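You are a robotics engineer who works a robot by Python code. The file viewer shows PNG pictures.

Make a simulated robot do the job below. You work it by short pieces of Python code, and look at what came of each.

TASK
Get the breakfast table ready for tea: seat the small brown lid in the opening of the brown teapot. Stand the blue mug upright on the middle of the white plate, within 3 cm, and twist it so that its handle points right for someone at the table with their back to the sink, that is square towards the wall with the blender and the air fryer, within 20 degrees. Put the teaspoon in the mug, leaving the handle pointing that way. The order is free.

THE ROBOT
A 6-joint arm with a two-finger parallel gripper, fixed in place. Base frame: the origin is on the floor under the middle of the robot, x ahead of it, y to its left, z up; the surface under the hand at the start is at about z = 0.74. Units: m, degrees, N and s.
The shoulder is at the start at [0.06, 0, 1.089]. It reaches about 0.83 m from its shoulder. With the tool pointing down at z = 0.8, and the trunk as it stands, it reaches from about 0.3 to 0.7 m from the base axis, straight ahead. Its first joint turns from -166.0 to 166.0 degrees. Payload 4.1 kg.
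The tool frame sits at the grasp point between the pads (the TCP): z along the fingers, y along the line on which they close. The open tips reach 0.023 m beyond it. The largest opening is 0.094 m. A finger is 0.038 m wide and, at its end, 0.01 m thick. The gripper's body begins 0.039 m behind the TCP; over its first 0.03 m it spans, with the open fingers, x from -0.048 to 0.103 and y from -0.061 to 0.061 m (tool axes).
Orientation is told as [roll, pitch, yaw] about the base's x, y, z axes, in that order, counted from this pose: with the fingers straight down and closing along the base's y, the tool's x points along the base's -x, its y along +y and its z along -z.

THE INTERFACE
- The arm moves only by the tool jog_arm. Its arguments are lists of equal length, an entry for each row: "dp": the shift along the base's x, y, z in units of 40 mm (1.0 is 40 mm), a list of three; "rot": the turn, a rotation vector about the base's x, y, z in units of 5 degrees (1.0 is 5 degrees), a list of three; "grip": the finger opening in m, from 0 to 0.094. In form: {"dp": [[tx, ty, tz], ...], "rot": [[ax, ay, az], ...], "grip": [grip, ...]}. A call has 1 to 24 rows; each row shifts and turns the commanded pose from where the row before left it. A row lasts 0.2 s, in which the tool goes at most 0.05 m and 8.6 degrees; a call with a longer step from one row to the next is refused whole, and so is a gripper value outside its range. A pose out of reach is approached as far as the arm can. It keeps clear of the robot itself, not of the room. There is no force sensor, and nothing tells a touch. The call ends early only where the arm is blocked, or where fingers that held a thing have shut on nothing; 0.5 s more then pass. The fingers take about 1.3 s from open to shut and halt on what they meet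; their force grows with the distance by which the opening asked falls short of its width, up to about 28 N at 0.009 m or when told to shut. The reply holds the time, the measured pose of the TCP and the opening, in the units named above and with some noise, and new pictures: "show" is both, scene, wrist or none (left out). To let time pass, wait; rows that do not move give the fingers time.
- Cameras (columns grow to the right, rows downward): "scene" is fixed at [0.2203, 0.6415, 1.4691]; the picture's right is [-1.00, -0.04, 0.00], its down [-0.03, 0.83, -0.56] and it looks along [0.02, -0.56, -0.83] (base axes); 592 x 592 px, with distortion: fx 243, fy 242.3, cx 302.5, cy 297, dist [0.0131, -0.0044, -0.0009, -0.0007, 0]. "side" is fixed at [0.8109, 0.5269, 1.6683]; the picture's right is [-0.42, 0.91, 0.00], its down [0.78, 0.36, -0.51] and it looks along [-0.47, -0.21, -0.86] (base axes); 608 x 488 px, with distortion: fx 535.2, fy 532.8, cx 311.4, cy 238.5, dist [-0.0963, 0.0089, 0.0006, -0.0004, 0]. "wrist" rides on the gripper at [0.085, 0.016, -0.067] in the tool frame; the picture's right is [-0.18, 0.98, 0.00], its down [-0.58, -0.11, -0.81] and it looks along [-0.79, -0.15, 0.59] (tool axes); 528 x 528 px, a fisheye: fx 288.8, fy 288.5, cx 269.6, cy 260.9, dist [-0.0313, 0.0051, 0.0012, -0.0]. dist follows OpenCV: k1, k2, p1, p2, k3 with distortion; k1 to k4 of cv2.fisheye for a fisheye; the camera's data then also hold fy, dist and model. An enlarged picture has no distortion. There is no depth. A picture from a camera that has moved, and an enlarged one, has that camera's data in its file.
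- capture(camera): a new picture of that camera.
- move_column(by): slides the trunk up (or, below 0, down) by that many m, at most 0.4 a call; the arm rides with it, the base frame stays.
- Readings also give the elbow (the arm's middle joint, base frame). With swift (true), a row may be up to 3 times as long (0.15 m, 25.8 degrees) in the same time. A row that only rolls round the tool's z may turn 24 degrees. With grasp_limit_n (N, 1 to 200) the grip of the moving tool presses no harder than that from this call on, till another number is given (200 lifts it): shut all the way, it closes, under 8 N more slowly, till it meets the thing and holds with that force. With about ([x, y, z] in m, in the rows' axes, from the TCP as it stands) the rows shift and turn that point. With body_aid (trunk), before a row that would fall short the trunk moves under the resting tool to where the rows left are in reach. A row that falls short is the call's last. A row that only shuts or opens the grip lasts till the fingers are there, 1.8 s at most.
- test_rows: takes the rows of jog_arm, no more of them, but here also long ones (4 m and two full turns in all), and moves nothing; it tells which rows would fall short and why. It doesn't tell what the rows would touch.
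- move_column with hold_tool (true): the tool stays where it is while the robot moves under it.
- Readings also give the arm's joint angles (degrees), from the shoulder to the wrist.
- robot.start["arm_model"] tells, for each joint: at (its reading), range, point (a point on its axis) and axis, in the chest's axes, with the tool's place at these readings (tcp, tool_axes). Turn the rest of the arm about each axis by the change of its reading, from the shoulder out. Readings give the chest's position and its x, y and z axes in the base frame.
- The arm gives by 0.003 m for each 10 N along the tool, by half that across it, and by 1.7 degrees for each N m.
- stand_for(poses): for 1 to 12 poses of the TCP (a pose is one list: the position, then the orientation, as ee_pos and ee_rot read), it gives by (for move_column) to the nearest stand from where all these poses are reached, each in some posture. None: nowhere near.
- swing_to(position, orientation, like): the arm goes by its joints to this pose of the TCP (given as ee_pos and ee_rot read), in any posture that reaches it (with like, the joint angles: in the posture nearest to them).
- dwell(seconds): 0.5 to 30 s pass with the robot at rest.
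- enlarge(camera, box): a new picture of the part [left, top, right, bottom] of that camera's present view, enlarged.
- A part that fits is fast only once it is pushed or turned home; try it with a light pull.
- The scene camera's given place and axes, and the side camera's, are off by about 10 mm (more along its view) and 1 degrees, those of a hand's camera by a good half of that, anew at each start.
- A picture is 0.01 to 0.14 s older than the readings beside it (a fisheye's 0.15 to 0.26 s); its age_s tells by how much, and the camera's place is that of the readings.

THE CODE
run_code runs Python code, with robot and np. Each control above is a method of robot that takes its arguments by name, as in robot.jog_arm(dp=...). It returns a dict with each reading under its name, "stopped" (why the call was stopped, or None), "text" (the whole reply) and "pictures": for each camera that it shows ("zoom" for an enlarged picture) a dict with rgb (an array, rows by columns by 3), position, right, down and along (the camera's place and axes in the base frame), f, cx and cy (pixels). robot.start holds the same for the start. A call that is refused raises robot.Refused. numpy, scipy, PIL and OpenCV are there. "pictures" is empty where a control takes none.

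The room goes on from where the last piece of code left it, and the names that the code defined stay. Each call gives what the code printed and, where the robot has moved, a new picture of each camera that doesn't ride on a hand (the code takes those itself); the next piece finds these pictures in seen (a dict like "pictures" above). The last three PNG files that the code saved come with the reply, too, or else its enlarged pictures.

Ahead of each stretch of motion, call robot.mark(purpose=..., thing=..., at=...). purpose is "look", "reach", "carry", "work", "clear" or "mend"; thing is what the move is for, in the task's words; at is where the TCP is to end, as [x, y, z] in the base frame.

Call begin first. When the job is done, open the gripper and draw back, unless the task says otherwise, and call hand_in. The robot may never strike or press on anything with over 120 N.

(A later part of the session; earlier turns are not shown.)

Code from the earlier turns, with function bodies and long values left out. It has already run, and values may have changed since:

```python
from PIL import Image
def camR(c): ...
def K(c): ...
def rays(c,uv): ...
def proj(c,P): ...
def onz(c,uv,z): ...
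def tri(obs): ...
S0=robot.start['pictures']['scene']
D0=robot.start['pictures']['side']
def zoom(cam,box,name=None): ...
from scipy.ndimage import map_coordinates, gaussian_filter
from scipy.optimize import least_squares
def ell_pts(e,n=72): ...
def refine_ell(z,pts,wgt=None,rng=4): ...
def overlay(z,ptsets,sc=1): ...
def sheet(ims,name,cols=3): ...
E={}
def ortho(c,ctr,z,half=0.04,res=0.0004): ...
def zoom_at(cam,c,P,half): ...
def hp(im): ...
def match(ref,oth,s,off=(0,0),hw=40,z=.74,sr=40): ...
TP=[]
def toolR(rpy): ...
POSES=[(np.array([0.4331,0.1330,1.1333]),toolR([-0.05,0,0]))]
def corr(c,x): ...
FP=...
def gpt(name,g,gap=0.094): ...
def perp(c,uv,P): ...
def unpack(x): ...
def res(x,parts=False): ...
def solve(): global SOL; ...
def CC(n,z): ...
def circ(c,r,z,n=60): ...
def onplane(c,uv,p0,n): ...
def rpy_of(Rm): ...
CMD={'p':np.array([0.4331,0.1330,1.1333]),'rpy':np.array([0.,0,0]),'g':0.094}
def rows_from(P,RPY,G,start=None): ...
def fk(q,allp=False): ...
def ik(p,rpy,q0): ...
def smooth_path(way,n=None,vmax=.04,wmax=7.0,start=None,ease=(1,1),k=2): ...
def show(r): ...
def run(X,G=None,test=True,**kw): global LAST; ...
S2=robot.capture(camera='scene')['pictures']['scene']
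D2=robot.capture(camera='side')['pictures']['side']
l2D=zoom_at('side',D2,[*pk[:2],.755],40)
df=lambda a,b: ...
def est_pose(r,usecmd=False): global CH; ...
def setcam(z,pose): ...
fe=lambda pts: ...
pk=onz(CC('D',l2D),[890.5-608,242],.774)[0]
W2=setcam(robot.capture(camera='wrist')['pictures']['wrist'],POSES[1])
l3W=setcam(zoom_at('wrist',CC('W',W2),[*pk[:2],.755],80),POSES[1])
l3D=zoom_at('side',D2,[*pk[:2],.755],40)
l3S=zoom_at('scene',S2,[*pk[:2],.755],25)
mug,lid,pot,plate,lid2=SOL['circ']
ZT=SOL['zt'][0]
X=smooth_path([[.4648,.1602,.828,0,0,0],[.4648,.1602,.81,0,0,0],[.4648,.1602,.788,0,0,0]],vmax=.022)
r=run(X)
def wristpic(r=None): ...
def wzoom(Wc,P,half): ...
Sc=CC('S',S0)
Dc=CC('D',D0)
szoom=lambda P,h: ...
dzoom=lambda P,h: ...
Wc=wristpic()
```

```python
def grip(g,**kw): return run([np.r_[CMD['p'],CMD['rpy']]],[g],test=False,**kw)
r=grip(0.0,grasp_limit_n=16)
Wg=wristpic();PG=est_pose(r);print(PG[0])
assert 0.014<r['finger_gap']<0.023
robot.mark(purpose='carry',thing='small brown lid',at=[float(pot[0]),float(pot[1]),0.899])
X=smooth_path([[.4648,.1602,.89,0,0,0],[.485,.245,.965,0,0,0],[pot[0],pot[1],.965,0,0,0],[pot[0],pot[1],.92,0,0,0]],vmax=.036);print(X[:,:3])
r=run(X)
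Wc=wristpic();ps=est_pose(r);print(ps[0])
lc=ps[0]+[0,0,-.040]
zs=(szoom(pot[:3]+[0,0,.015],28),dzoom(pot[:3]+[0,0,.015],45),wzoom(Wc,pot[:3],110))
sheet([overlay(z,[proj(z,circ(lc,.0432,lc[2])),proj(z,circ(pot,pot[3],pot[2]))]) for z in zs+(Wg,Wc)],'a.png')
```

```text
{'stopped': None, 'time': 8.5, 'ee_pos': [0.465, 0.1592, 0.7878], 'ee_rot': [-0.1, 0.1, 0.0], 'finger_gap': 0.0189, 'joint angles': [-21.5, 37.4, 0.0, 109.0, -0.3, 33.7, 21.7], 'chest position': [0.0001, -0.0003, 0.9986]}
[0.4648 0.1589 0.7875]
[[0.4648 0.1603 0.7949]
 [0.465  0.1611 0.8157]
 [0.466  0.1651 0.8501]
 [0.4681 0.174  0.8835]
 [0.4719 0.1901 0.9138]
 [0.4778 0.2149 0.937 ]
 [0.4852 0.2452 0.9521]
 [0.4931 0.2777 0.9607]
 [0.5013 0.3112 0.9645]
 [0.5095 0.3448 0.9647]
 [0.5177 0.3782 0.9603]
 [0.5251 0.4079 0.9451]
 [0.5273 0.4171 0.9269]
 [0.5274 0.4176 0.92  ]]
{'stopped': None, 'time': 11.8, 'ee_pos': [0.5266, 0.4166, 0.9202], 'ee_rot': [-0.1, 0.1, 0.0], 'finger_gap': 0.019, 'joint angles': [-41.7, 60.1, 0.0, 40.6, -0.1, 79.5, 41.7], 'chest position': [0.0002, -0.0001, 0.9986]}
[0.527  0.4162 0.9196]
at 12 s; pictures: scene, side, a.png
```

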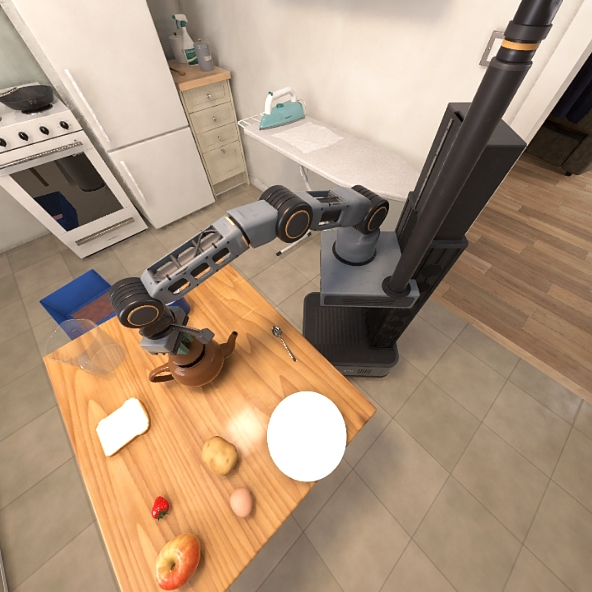

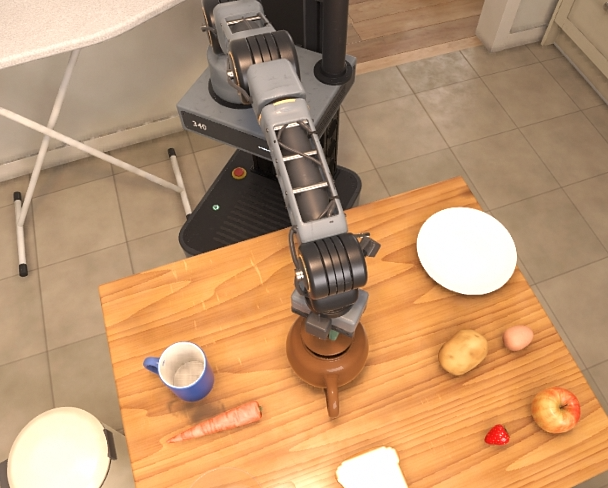

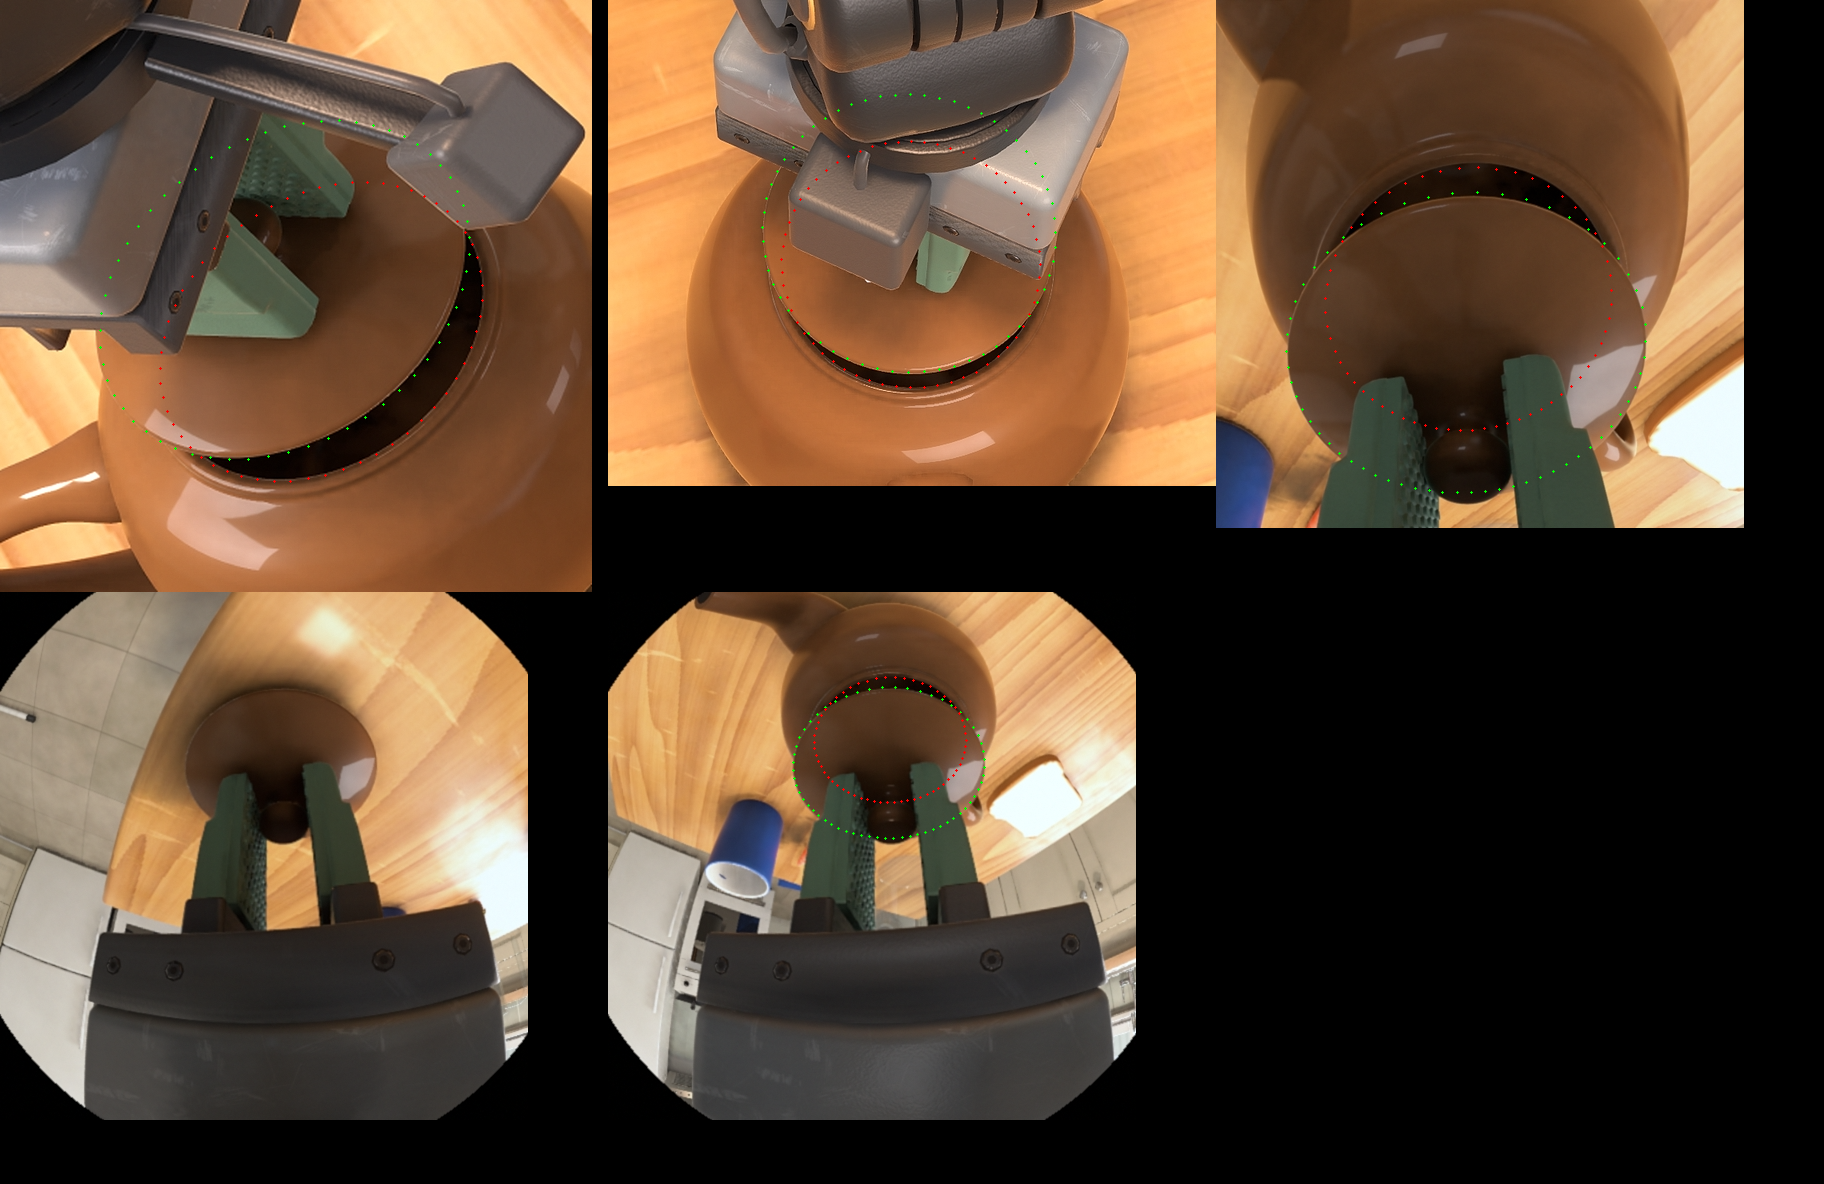

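```python
def edge_pts(z,P3,rng=5,wgt=None):
    im=gaussian_filter(z['rgb'].astype(float),(.7,.7,0));p=proj(z,P3);t=np.gradient(p,axis=0);nn=np.c_[t[:,1],-t[:,0]];nn/=np.linalg.norm(nn,axis=1,keepdims=True)
    s=np.arange(-rng,rng+.01,.25);out=[]
    for pp,n_ in zip(p,nn):
        q=pp+s[:,None]*n_
        v=np.stack([map_coordinates(im[...,k],[q[:,1],q[:,0]],order=1) for k in range(3)],1)
        g=np.gradient(v,axis=0);g=np.linalg.norm(g,axis=1) if wgt is None else abs(g@np.array(wgt,float))
        out.append(q[gaussian_filter(g,2).argmax()])
    return np.array(out)
def arc(c,r,z,a0,a1,n=25):
    t=np.radians(np.linspace(a0,a1,n));return np.c_[c[0]+r*np.cos(t),c[1]+r*np.sin(t),np.full(n,z)]
def fitc(obs,c,fixr=None):
    def f(x): return np.concatenate([np.linalg.norm(onz(z,uv,x[2])[:,:2]-x[:2],axis=1)-(fixr or x[3]) for z,uv in obs])
    s=least_squares(f,c,loss='soft_l1',f_scale=.0003,x_scale=.01,gtol=1e-14);return s.x,np.median(abs(s.fun))
ob=[(zs[0],edge_pts(zs[0],arc(lc,.0432,lc[2],80,190))),(zs[1],edge_pts(zs[1],arc(lc,.0432,lc[2],-30,75))),(zs[2],edge_pts(zs[2],arc(lc,.0432,lc[2],80,270),7))]
print('lid',fitc(ob,np.r_[lc,.043]),fitc(ob[:2],np.r_[lc,.043],.0431))
ob2=[(zs[0],edge_pts(zs[0],arc(pot,pot[3],pot[2],80,190))),(zs[1],edge_pts(zs[1],arc(pot,pot[3],pot[2],-25,70))),(zs[2],edge_pts(zs[2],arc(pot,pot[3],pot[2],120,225),7))]
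print('pot',fitc(ob2,pot),fitc(ob2[:2],pot,.039),pot)
sheet([overlay(a[0],[a[1],b[1]]) for a,b in zip(ob,ob2)],'a.png')
```

```text
lid (array([0.5276, 0.4161, 0.8803, 0.0433]), np.float64(0.00012545767546253556)) (array([0.5278, 0.4162, 0.8802, 0.043 ]), np.float64(6.474096972423557e-05))
pot (array([0.5273, 0.4171, 0.857 , 0.0397]), np.float64(0.00031013401583807054)) (array([0.5281, 0.4166, 0.8542, 0.039 ]), np.float64(0.00010056024435730823)) [0.5274 0.4176 0.8553 0.039 ]
at 12 s; pictures: a.png
```

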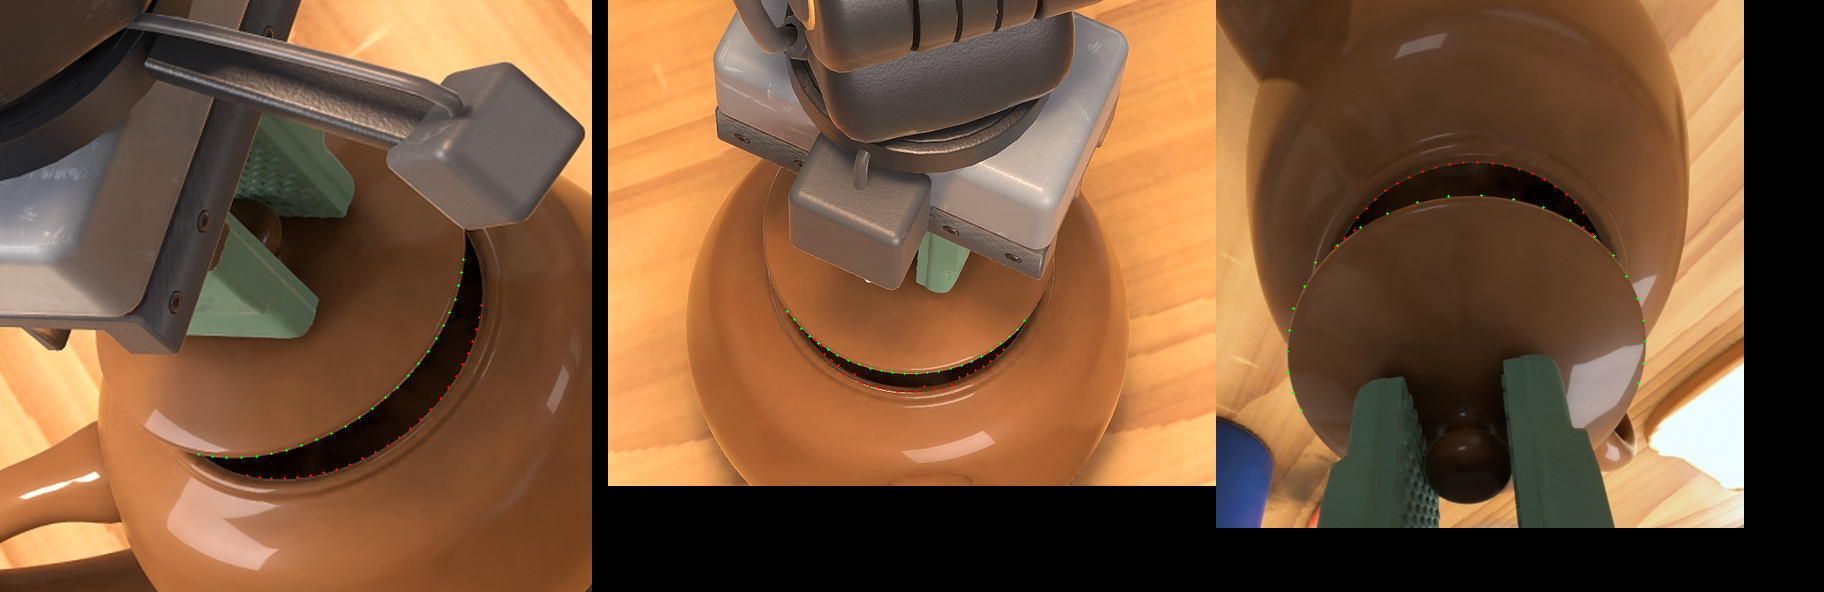

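```python
tgt=CMD['p']+[-.0003,.0012,-.0225]
X=smooth_path([[tgt[0],tgt[1],.914,0,0,0],[*tgt,0,0,0]],vmax=.007);print(len(X))
Wprev=Wc
r=run(X)
Wc=wristpic();ps=est_pose(r);print(ps[0])
lc=ps[0]+[0.0006,0,-.0395]
zs=(szoom(pot[:3]+[0,0,.015],28),dzoom(pot[:3]+[0,0,.015],45),wzoom(Wc,pot[:3],110))
sheet([Image.fromarray(z['rgb']) for z in zs]+[overlay(z,[proj(z,circ(lc,.0432,lc[2]))]) for z in (zs[0],Wc)]+[df(Wc,Wprev)],'a.png')
```

```text
6
{'stopped': None, 'time': 13.2, 'ee_pos': [0.5266, 0.4179, 0.8978], 'ee_rot': [-0.1, 0.1, 0.0], 'finger_gap': 0.019, 'joint angles': [-41.9, 61.0, 0.0, 42.7, -0.1, 76.5, 41.9], 'chest position': [0.0002, -0.0001, 0.9986]}
[0.5263 0.4177 0.8973]
at 13 s; pictures: scene, side, a.png
```

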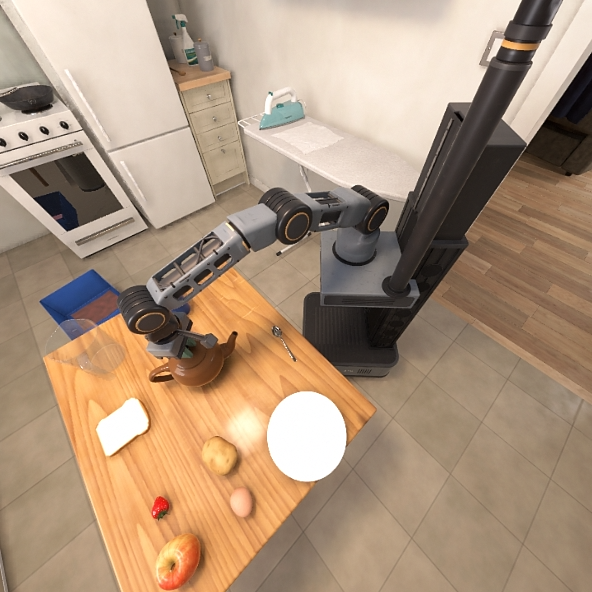

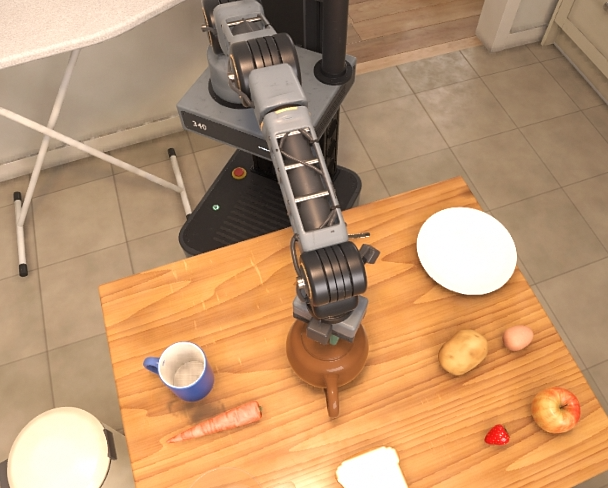

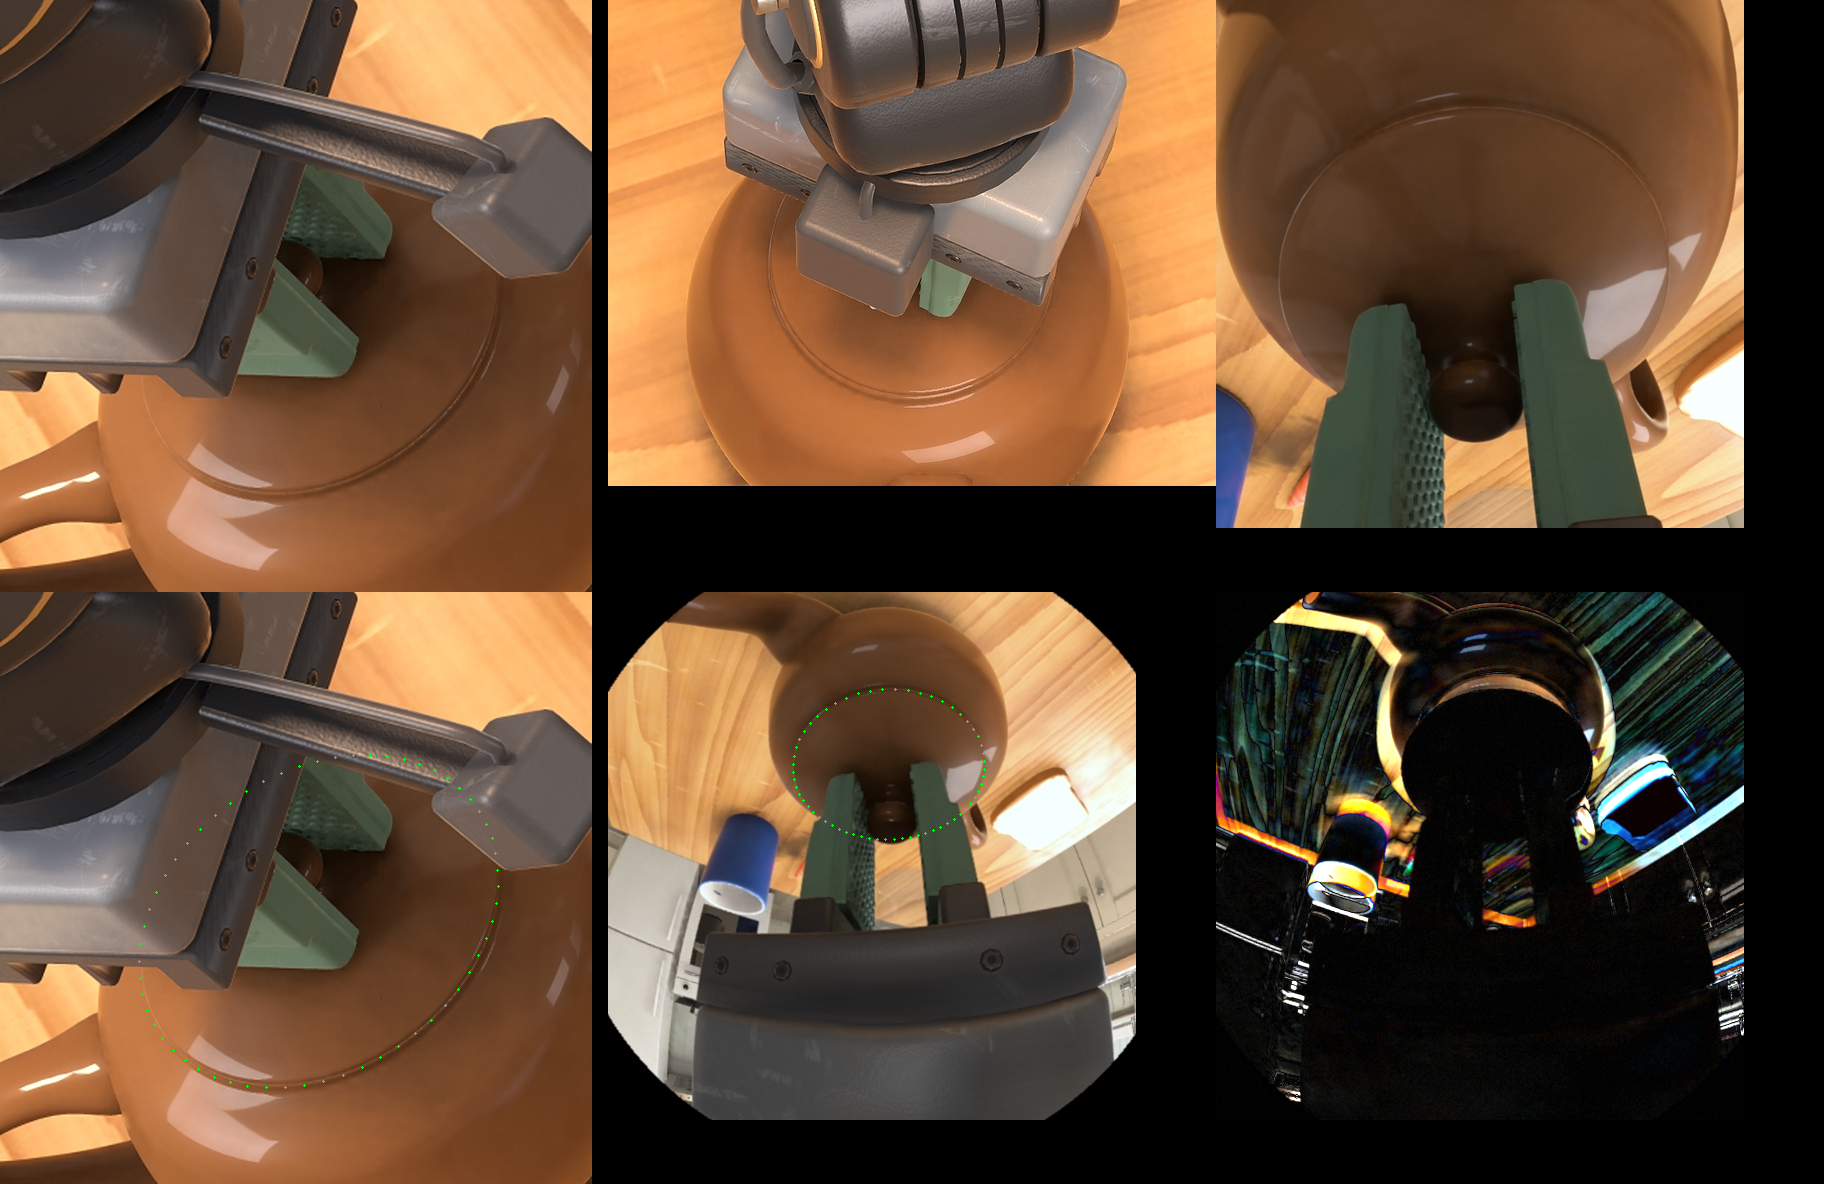

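```python
r=run([np.r_[CMD['p']+[0,0,-.002],0,0,0]])
Wh=wristpic()
robot.mark(purpose='clear',thing='small brown lid',at=[float(CMD['p'][0]),float(CMD['p'][1]),0.94])
r=grip(0.045)
robot.mark(purpose='reach',thing='blue mug',at=[float(mug[0]),float(mug[1]),0.815])
p0=CMD['p'].copy()
X=smooth_path([[p0[0],p0[1],.96,0,0,-5],[.585,.32,.955,0,0,-42],[mug[0]-.006,mug[1],.905,0,0,-72],[mug[0],mug[1],.876,0,0,-75]],vmax=.036,wmax=8)
def iks(X):
    q=np.array(LAST['joint angles']);o=[]
    for x in X:
        q,e=ik(x[:3],x[3:],q);o.append(np.r_[q,e])
    return np.array(o)
J=iks(X);print(np.c_[X[:,[0,1,2,5]],J[:,[3,6,7]]])
assert J[:,3].min()>19
G=np.minimum(.094,.045+.008*np.arange(1,len(X)+1))
r=run(X,G)
Wc=wristpic();ps=est_pose(r);print(ps[0])
zs=(szoom(mug[:3],28),dzoom(mug[:3],50),Wc)
zp=(szoom(pot[:3],30),dzoom(pot[:3],45))
sheet([overlay(z,[proj(z,circ(mug,mug[3],mug[2]))]) for z in zs]+[Image.fromarray(z['rgb']) for z in zp]+[df(Wh,Wprev)],'a.png')
```

```text
{'stopped': None, 'time': 13.7, 'ee_pos': [0.5266, 0.418, 0.8974], 'ee_rot': [-0.1, 0.1, 0.0], 'finger_gap': 0.019, 'joint angles': [-41.9, 61.1, 0.0, 42.7, -0.1, 76.4, 41.9], 'chest position': [-0.0, -0.0003, 0.9987]}
{'stopped': None, 'time': 14.7, 'ee_pos': [0.5256, 0.4188, 0.8944], 'ee_rot': [-0.1, 0.1, 0.0], 'finger_gap': 0.045, 'joint angles': [-41.9, 61.2, 0.0, 42.7, -0.1, 76.3, 41.9], 'chest position': [0.0001, -0.0002, 0.9986]}
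[[  0.5272   0.4187   0.9023  -0.5816  41.5323  42.4605   0.    ]
 [  0.5288   0.416    0.9224  -3.1448  39.8768  44.7482   0.    ]
 [  0.5368   0.4023   0.9477 -10.3108  38.6133  50.4786   0.    ]
 [  0.5475   0.3841   0.9566 -17.862   39.6587  56.1167   0.    ]
 [  0.5591   0.3643   0.9572 -25.4133  41.5016  61.5547   0.    ]
 [  0.5719   0.3435   0.9546 -32.9646  42.8282  66.8481   0.    ]
 [  0.5862   0.322    0.9499 -40.5159  43.2556  71.9978   0.    ]
 [  0.6021   0.2995   0.9425 -48.0671  42.6169  77.0024   0.    ]
 [  0.6199   0.2758   0.9322 -55.6184  40.5449  81.8622   0.    ]
 [  0.6392   0.2519   0.9185 -63.1697  36.5778  86.6918   0.    ]
 [  0.6575   0.231    0.8992 -70.5093  30.4297  91.662    0.    ]
 [  0.6661   0.2234   0.8825 -74.1666  25.6854  94.4156   0.    ]
 [  0.6679   0.2228   0.876  -75.      24.2486  95.1428   0.    ]]
{'stopped': None, 'time': 17.7, 'ee_pos': [0.6672, 0.2213, 0.8763], 'ee_rot': [0.0, 0.1, -74.9], 'finger_gap': 0.0933, 'joint angles': [-20.1, 70.7, 0.0, 27.8, 0.0, 81.5, 95.0], 'chest position': [-0.0, -0.0003, 0.9986]}
[0.6665 0.2214 0.8765]
at 18 s; pictures: scene, side, a.png
```

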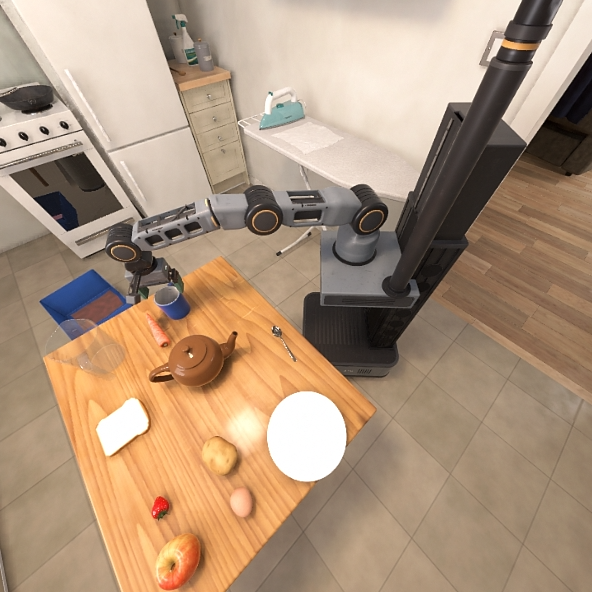

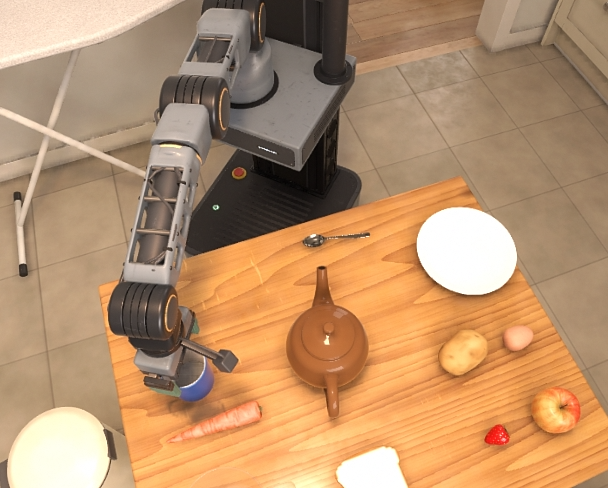

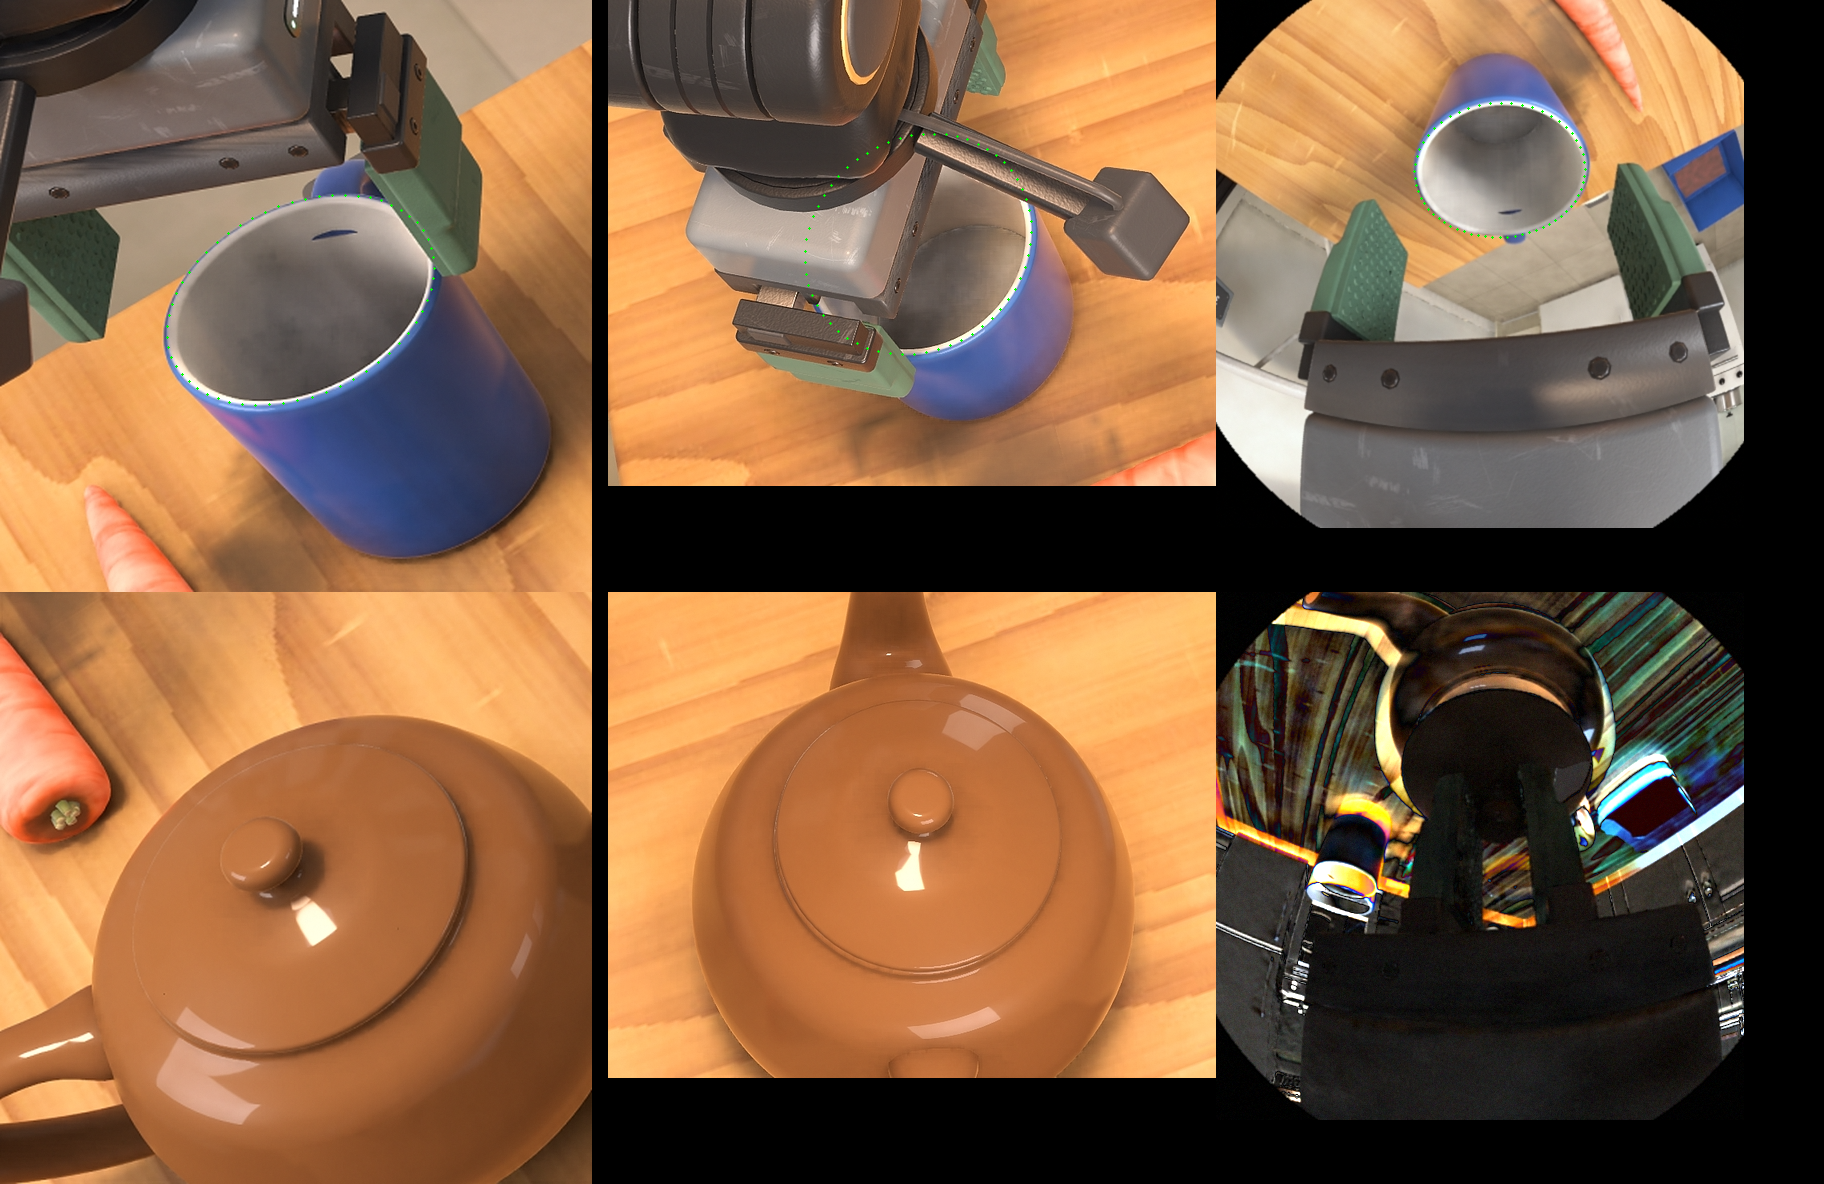

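```python
tgt=np.r_[CMD['p'][:2]+[.0009,.0013],.815]
X=smooth_path([[tgt[0],tgt[1],.868,0,0,-75],[*tgt,0,0,-75]],vmax=.02);print(len(X))
r=run(X)
Wc=wristpic();ps=est_pose(r);print(ps[0])
zs=(szoom(mug[:3],28),dzoom(mug[:3],50),Wc)
sheet([overlay(z,[proj(z,circ(mug,mug[3],mug[2]))]) for z in zs],'a.png')
ims=[];PZ=[szoom(plate[:3],48),dzoom(plate[:3],46)]
for z in PZ:
    o,_=ortho(z,plate,.746,half=.11,res=.0004);g=gaussian_filter(o.astype(float)[...,1:].mean(2),1.5)
    c=g[125:425,125:425];lo,hi=np.percentile(c,[1,99]);ims.append(Image.fromarray(np.clip((g-lo)/(hi-lo)*255,0,255).astype(np.uint8)).convert('RGB'))
sheet(ims,'b.png')
```

```text
6
{'stopped': None, 'time': 19.2, 'ee_pos': [0.6678, 0.2241, 0.8137], 'ee_rot': [0.0, 0.2, -74.8], 'finger_gap': 0.0933, 'joint angles': [-20.3, 76.4, 0.0, 27.7, 0.0, 76.0, 95.1], 'chest position': [0.0002, -0.0003, 0.9986]}
[0.6674 0.2242 0.8133]
at 19 s; pictures: scene, side, a.png, b.png
```

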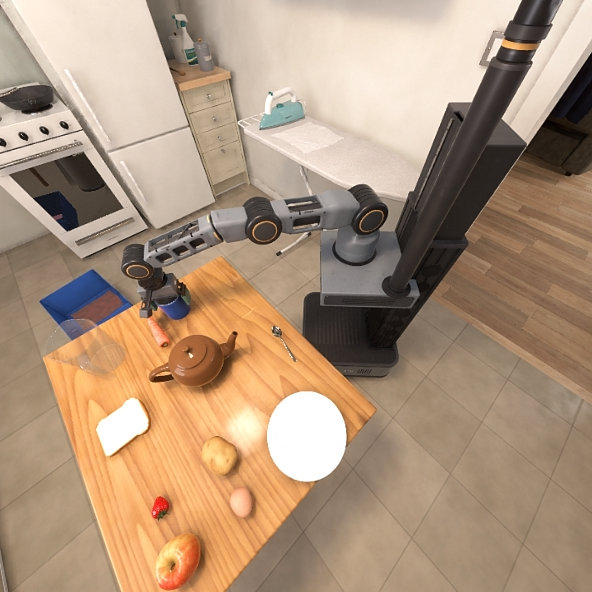

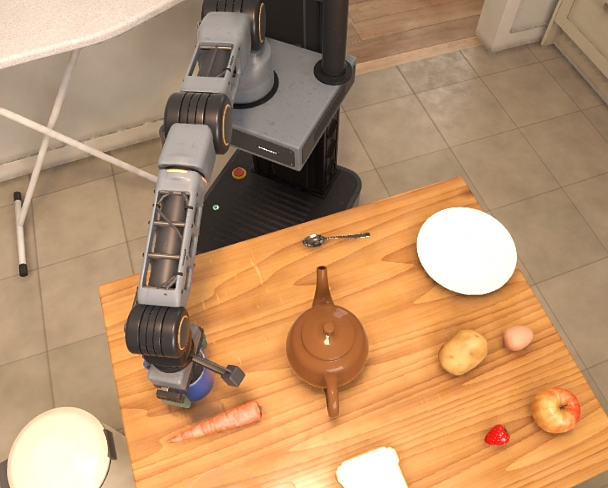

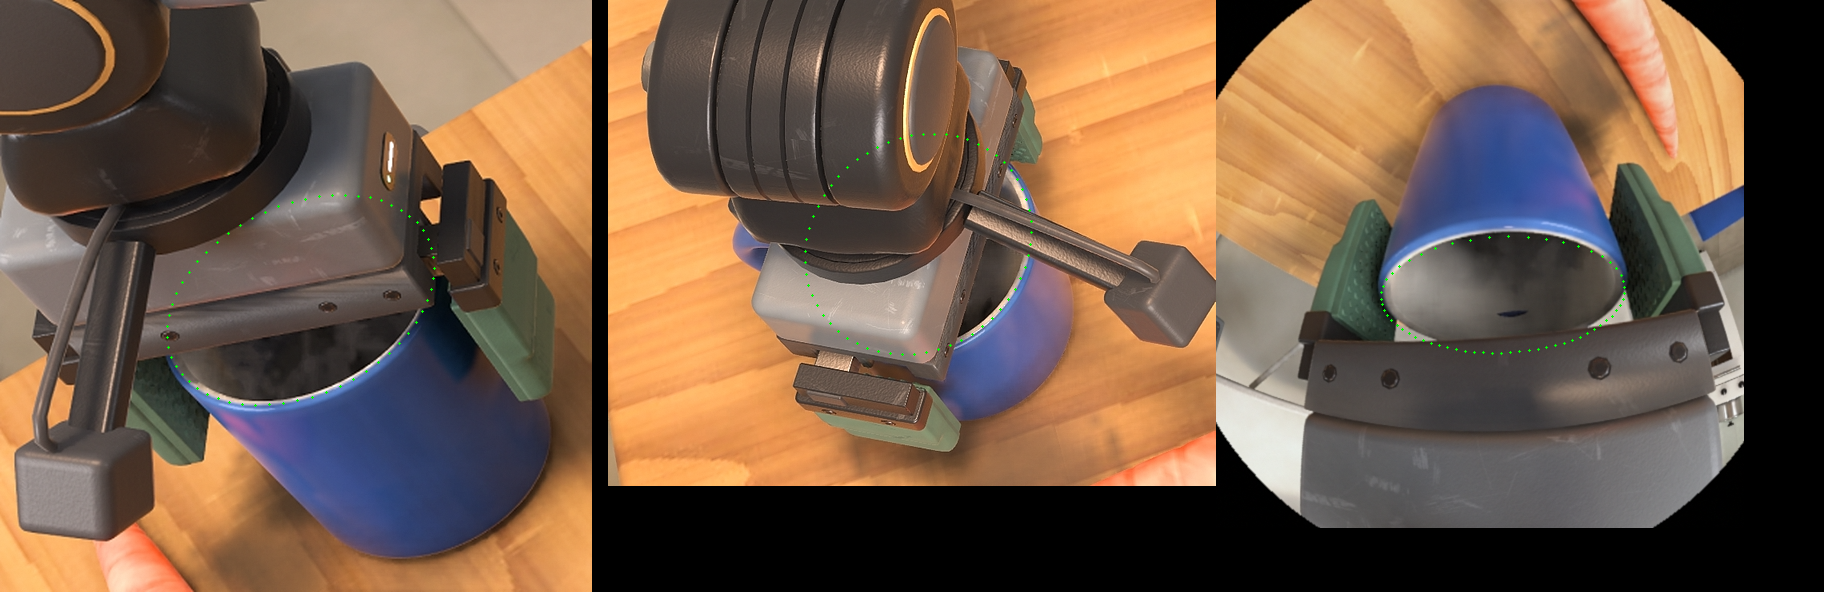

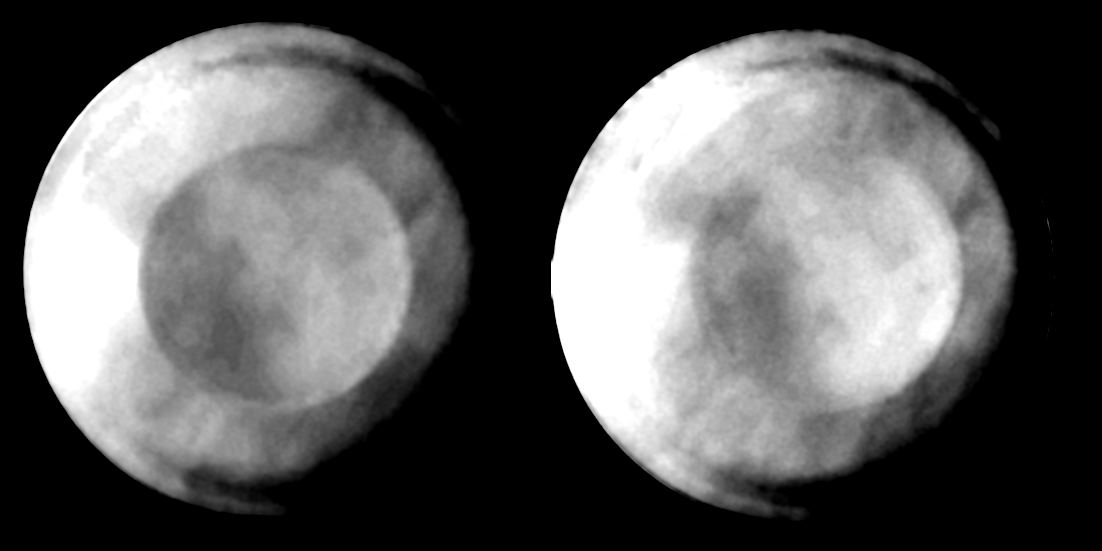

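```python
r=grip(0.0,grasp_limit_n=22)
Wg=wristpic();PG=est_pose(r);print(PG[0]);ZG=CMD['p'][2]
assert 0.072<r['finger_gap']<0.083
robot.mark(purpose='carry',thing='blue mug',at=[float(plate[0]),float(plate[1]),0.821])
p0=CMD['p'].copy()
X=smooth_path([[p0[0]-.002,p0[1],.885,0,0,-75],[.56,.245,.98,0,0,-75],[.40,.37,1.0,0,0,-75],[.235,.555,.97,0,0,-75],[plate[0],plate[1],.90,0,0,-75]],n=24)
wv=np.r_[0,.15,.45,.8,np.ones(17),.85,.55,.2]*8.4
X[:,5]=-75+np.cumsum(wv)
J=iks(X);print(np.c_[X[:,[0,1,2,5]],J[:,[3,6,7]]])
assert J[:,3].min()>19
r=run(X)
Wc=wristpic();ps=est_pose(r);print(ps[0])
zs=(szoom(plate[:3],55),dzoom(plate[:3]+[0,0,.05],75),Wc)
sheet([overlay(z,[proj(z,circ(plate,plate[3],plate[2]))]) for z in zs]+[Image.fromarray(Wg['rgb'])],'a.png')
```

```text
{'stopped': None, 'time': 20.4, 'ee_pos': [0.6694, 0.2248, 0.814], 'ee_rot': [0.1, 0.2, -74.8], 'finger_gap': 0.0777, 'joint angles': [-20.3, 77.0, 0.0, 26.4, 0.0, 76.5, 95.1], 'chest position': [0.0001, -0.0003, 0.9986]}
[0.6689 0.2248 0.8139]
[[  0.6685   0.2241   0.8216 -75.      26.2681  95.2346   0.    ]
 [  0.6661   0.2245   0.8412 -73.74    28.7568  94.0784   0.    ]
 [  0.6569   0.2261   0.8727 -69.96    35.3743  90.7275   0.    ]
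 [  0.6412   0.2291   0.9015 -63.24    43.4288  84.7764   0.    ]
 [  0.62     0.2332   0.9264 -54.84    51.7595  77.472    0.    ]
 [  0.5952   0.2394   0.9471 -46.44    59.4932  70.5587   0.    ]
 [  0.5687   0.2502   0.9634 -38.04    65.8428  64.2486   0.    ]
 [  0.5416   0.2647   0.9753 -29.64    70.9755  58.4537   0.    ]
 [  0.5148   0.2819   0.9836 -21.24    75.0429  53.056    0.    ]
 [  0.4884   0.301    0.9888 -12.84    78.1665  47.9516   0.    ]
 [  0.4627   0.3214   0.9919  -4.44    80.4267  43.052    0.    ]
 [  0.4376   0.3426   0.9935   3.96    81.8495  38.2837   0.    ]
 [  0.413    0.3647   0.994   12.36    82.47    33.5875   0.    ]
 [  0.3892   0.3874   0.9933  20.76    82.3114  28.9042   0.    ]
 [  0.3659   0.4106   0.9917  29.16    81.3849  24.1779   0.    ]
 [  0.3432   0.4344   0.9891  37.56    79.689   19.3595   0.    ]
 [  0.321    0.4586   0.9856  45.96    77.2064  14.4086   0.    ]
 [  0.2993   0.4829   0.9808  54.36    74.0251   9.2936   0.    ]
 [  0.2781   0.5069   0.9731  62.76    70.3847   3.9774   0.    ]
 [  0.2577   0.5301   0.9617  71.16    66.4009  -1.5982   0.    ]
 [  0.239    0.5516   0.9451  79.56    62.3371  -7.5298   0.    ]
 [  0.2236   0.5697   0.9224  86.7     58.7233 -12.712    0.    ]
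 [  0.2167   0.578    0.9059  91.32    57.0712 -16.4759   0.    ]
 [  0.2149   0.5803   0.9     93.      56.6353 -17.929    0.    ]]
{'stopped': None, 'time': 25.8, 'ee_pos': [0.2145, 0.5822, 0.8991], 'ee_rot': [0.2, 0.2, 93.0], 'finger_gap': 0.0777, 'joint angles': [-75.1, 53.5, 0.0, 56.1, 0.2, 70.5, -18.0], 'chest position': [0.0001, -0.0, 0.9986]}
[0.2144 0.5818 0.8993]
at 26 s; pictures: scene, side, a.png
```

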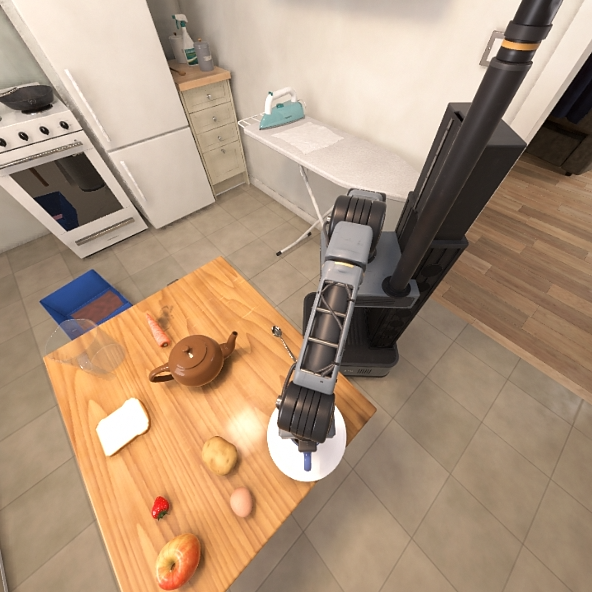

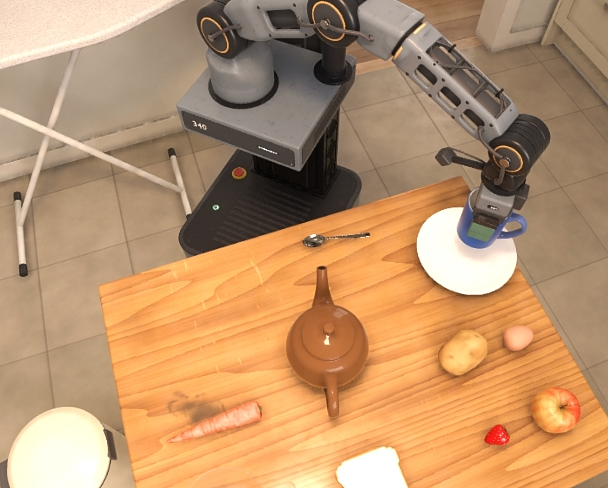

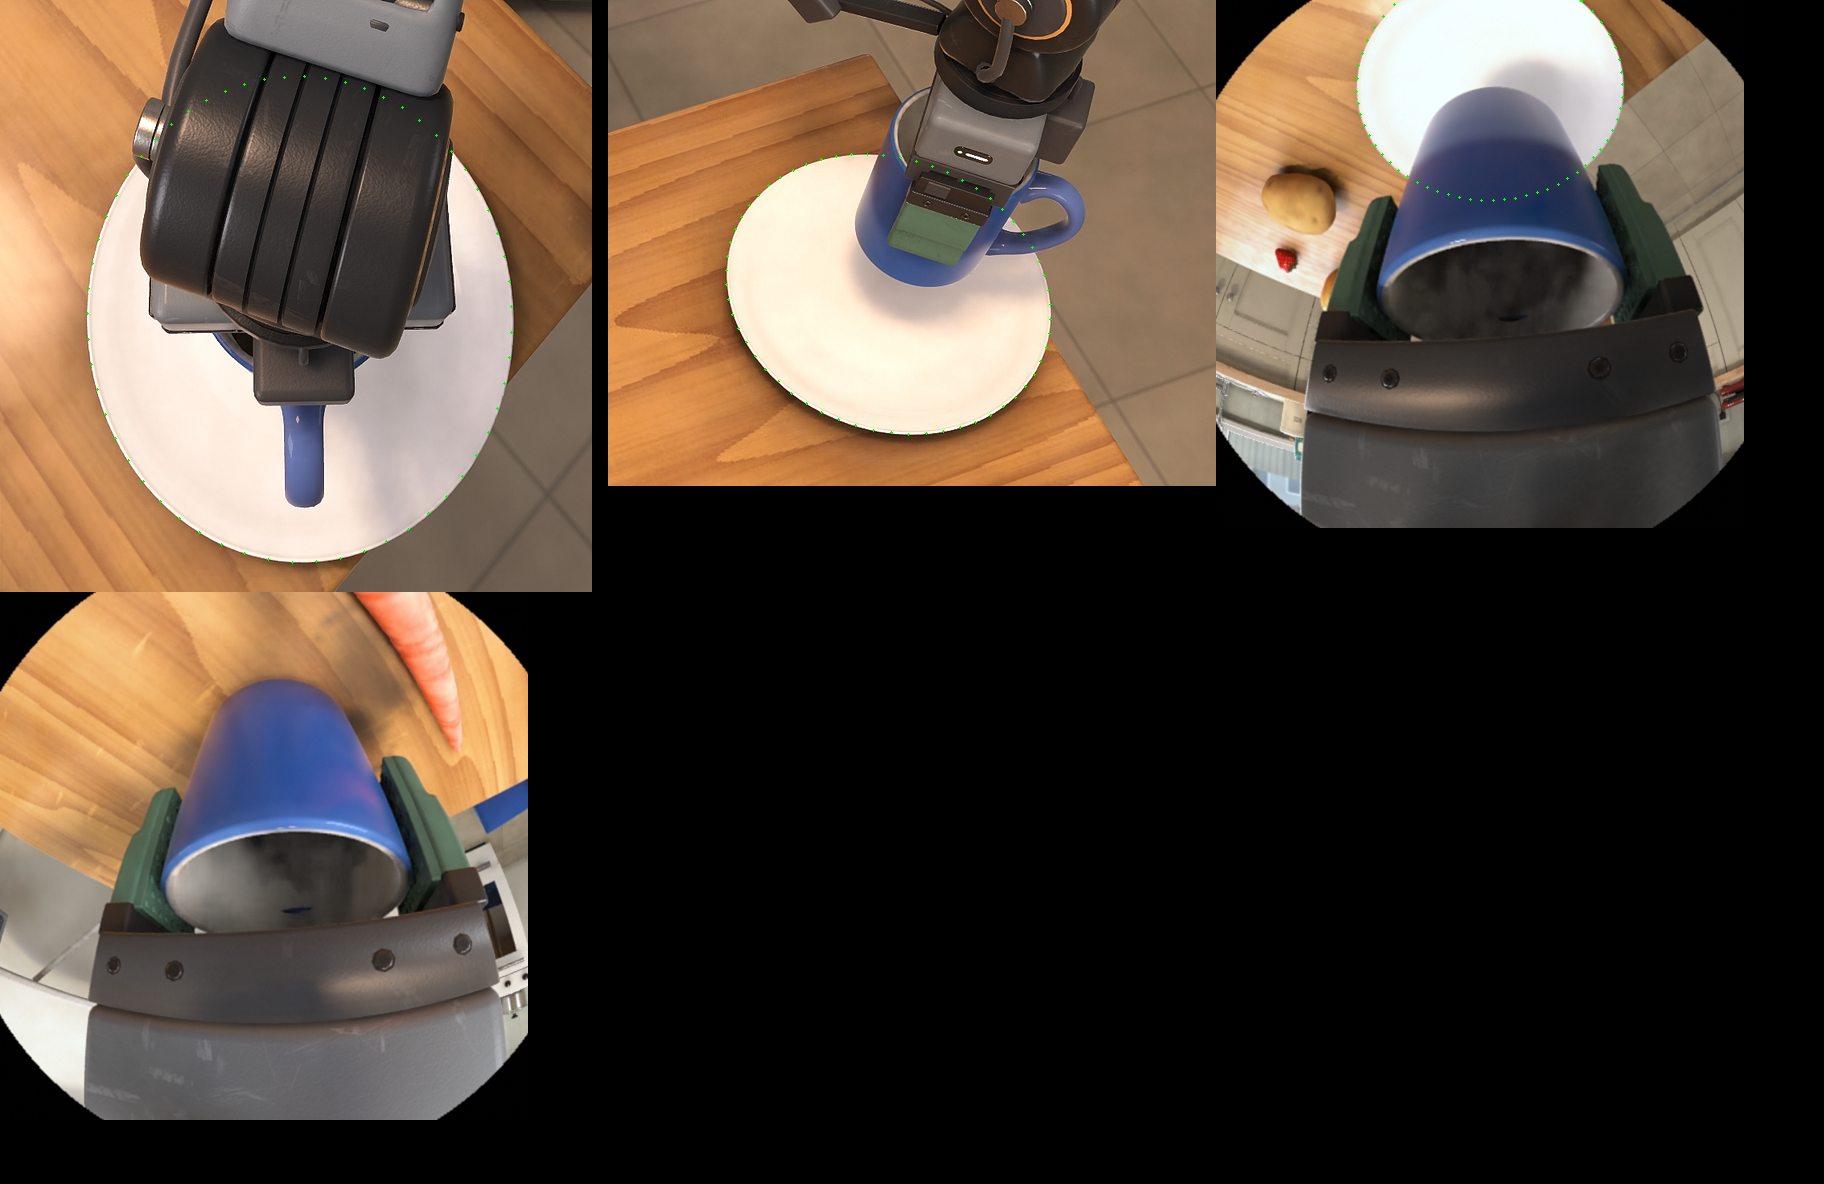

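```python
za=zoom('wrist',[478,340,528,430]);zb=zoom('wrist',[0,330,90,460]);zc=zoom('wrist',[440,300,528,400])
for z in (za,zb,zc):
    d=rays(z,[[0,264],[264,264],[527,264]]);print(z['f'],np.degrees(np.arctan2(d[:,1],d[:,0])))
sheet([Image.fromarray(z['rgb'][::-1,::-1]) for z in (za,zc,zb)],'a.png')
Rrel=ps[1]@PG[1].T
T=lambda P:(P-PG[0])@Rrel.T+ps[0]
mc=np.r_[mug[:2]+[.001,.0003],0]
z=dzoom(ps[0]+[0,0,-.03],45)
sheet([overlay(c,[proj(c,T(circ(mc,mug[3],mug[2]))),proj(c,T(circ(mc,.0372,ZT+.002)))],2) for c in (z,Wc)],'b.png')
```

```text
730.0 [119.4528 128.7643 135.697 ]
284.4 [27.8495 43.8562 71.575 ]
636.4 [114.468  127.5651 136.5416]
at 26 s; pictures: a.png
```

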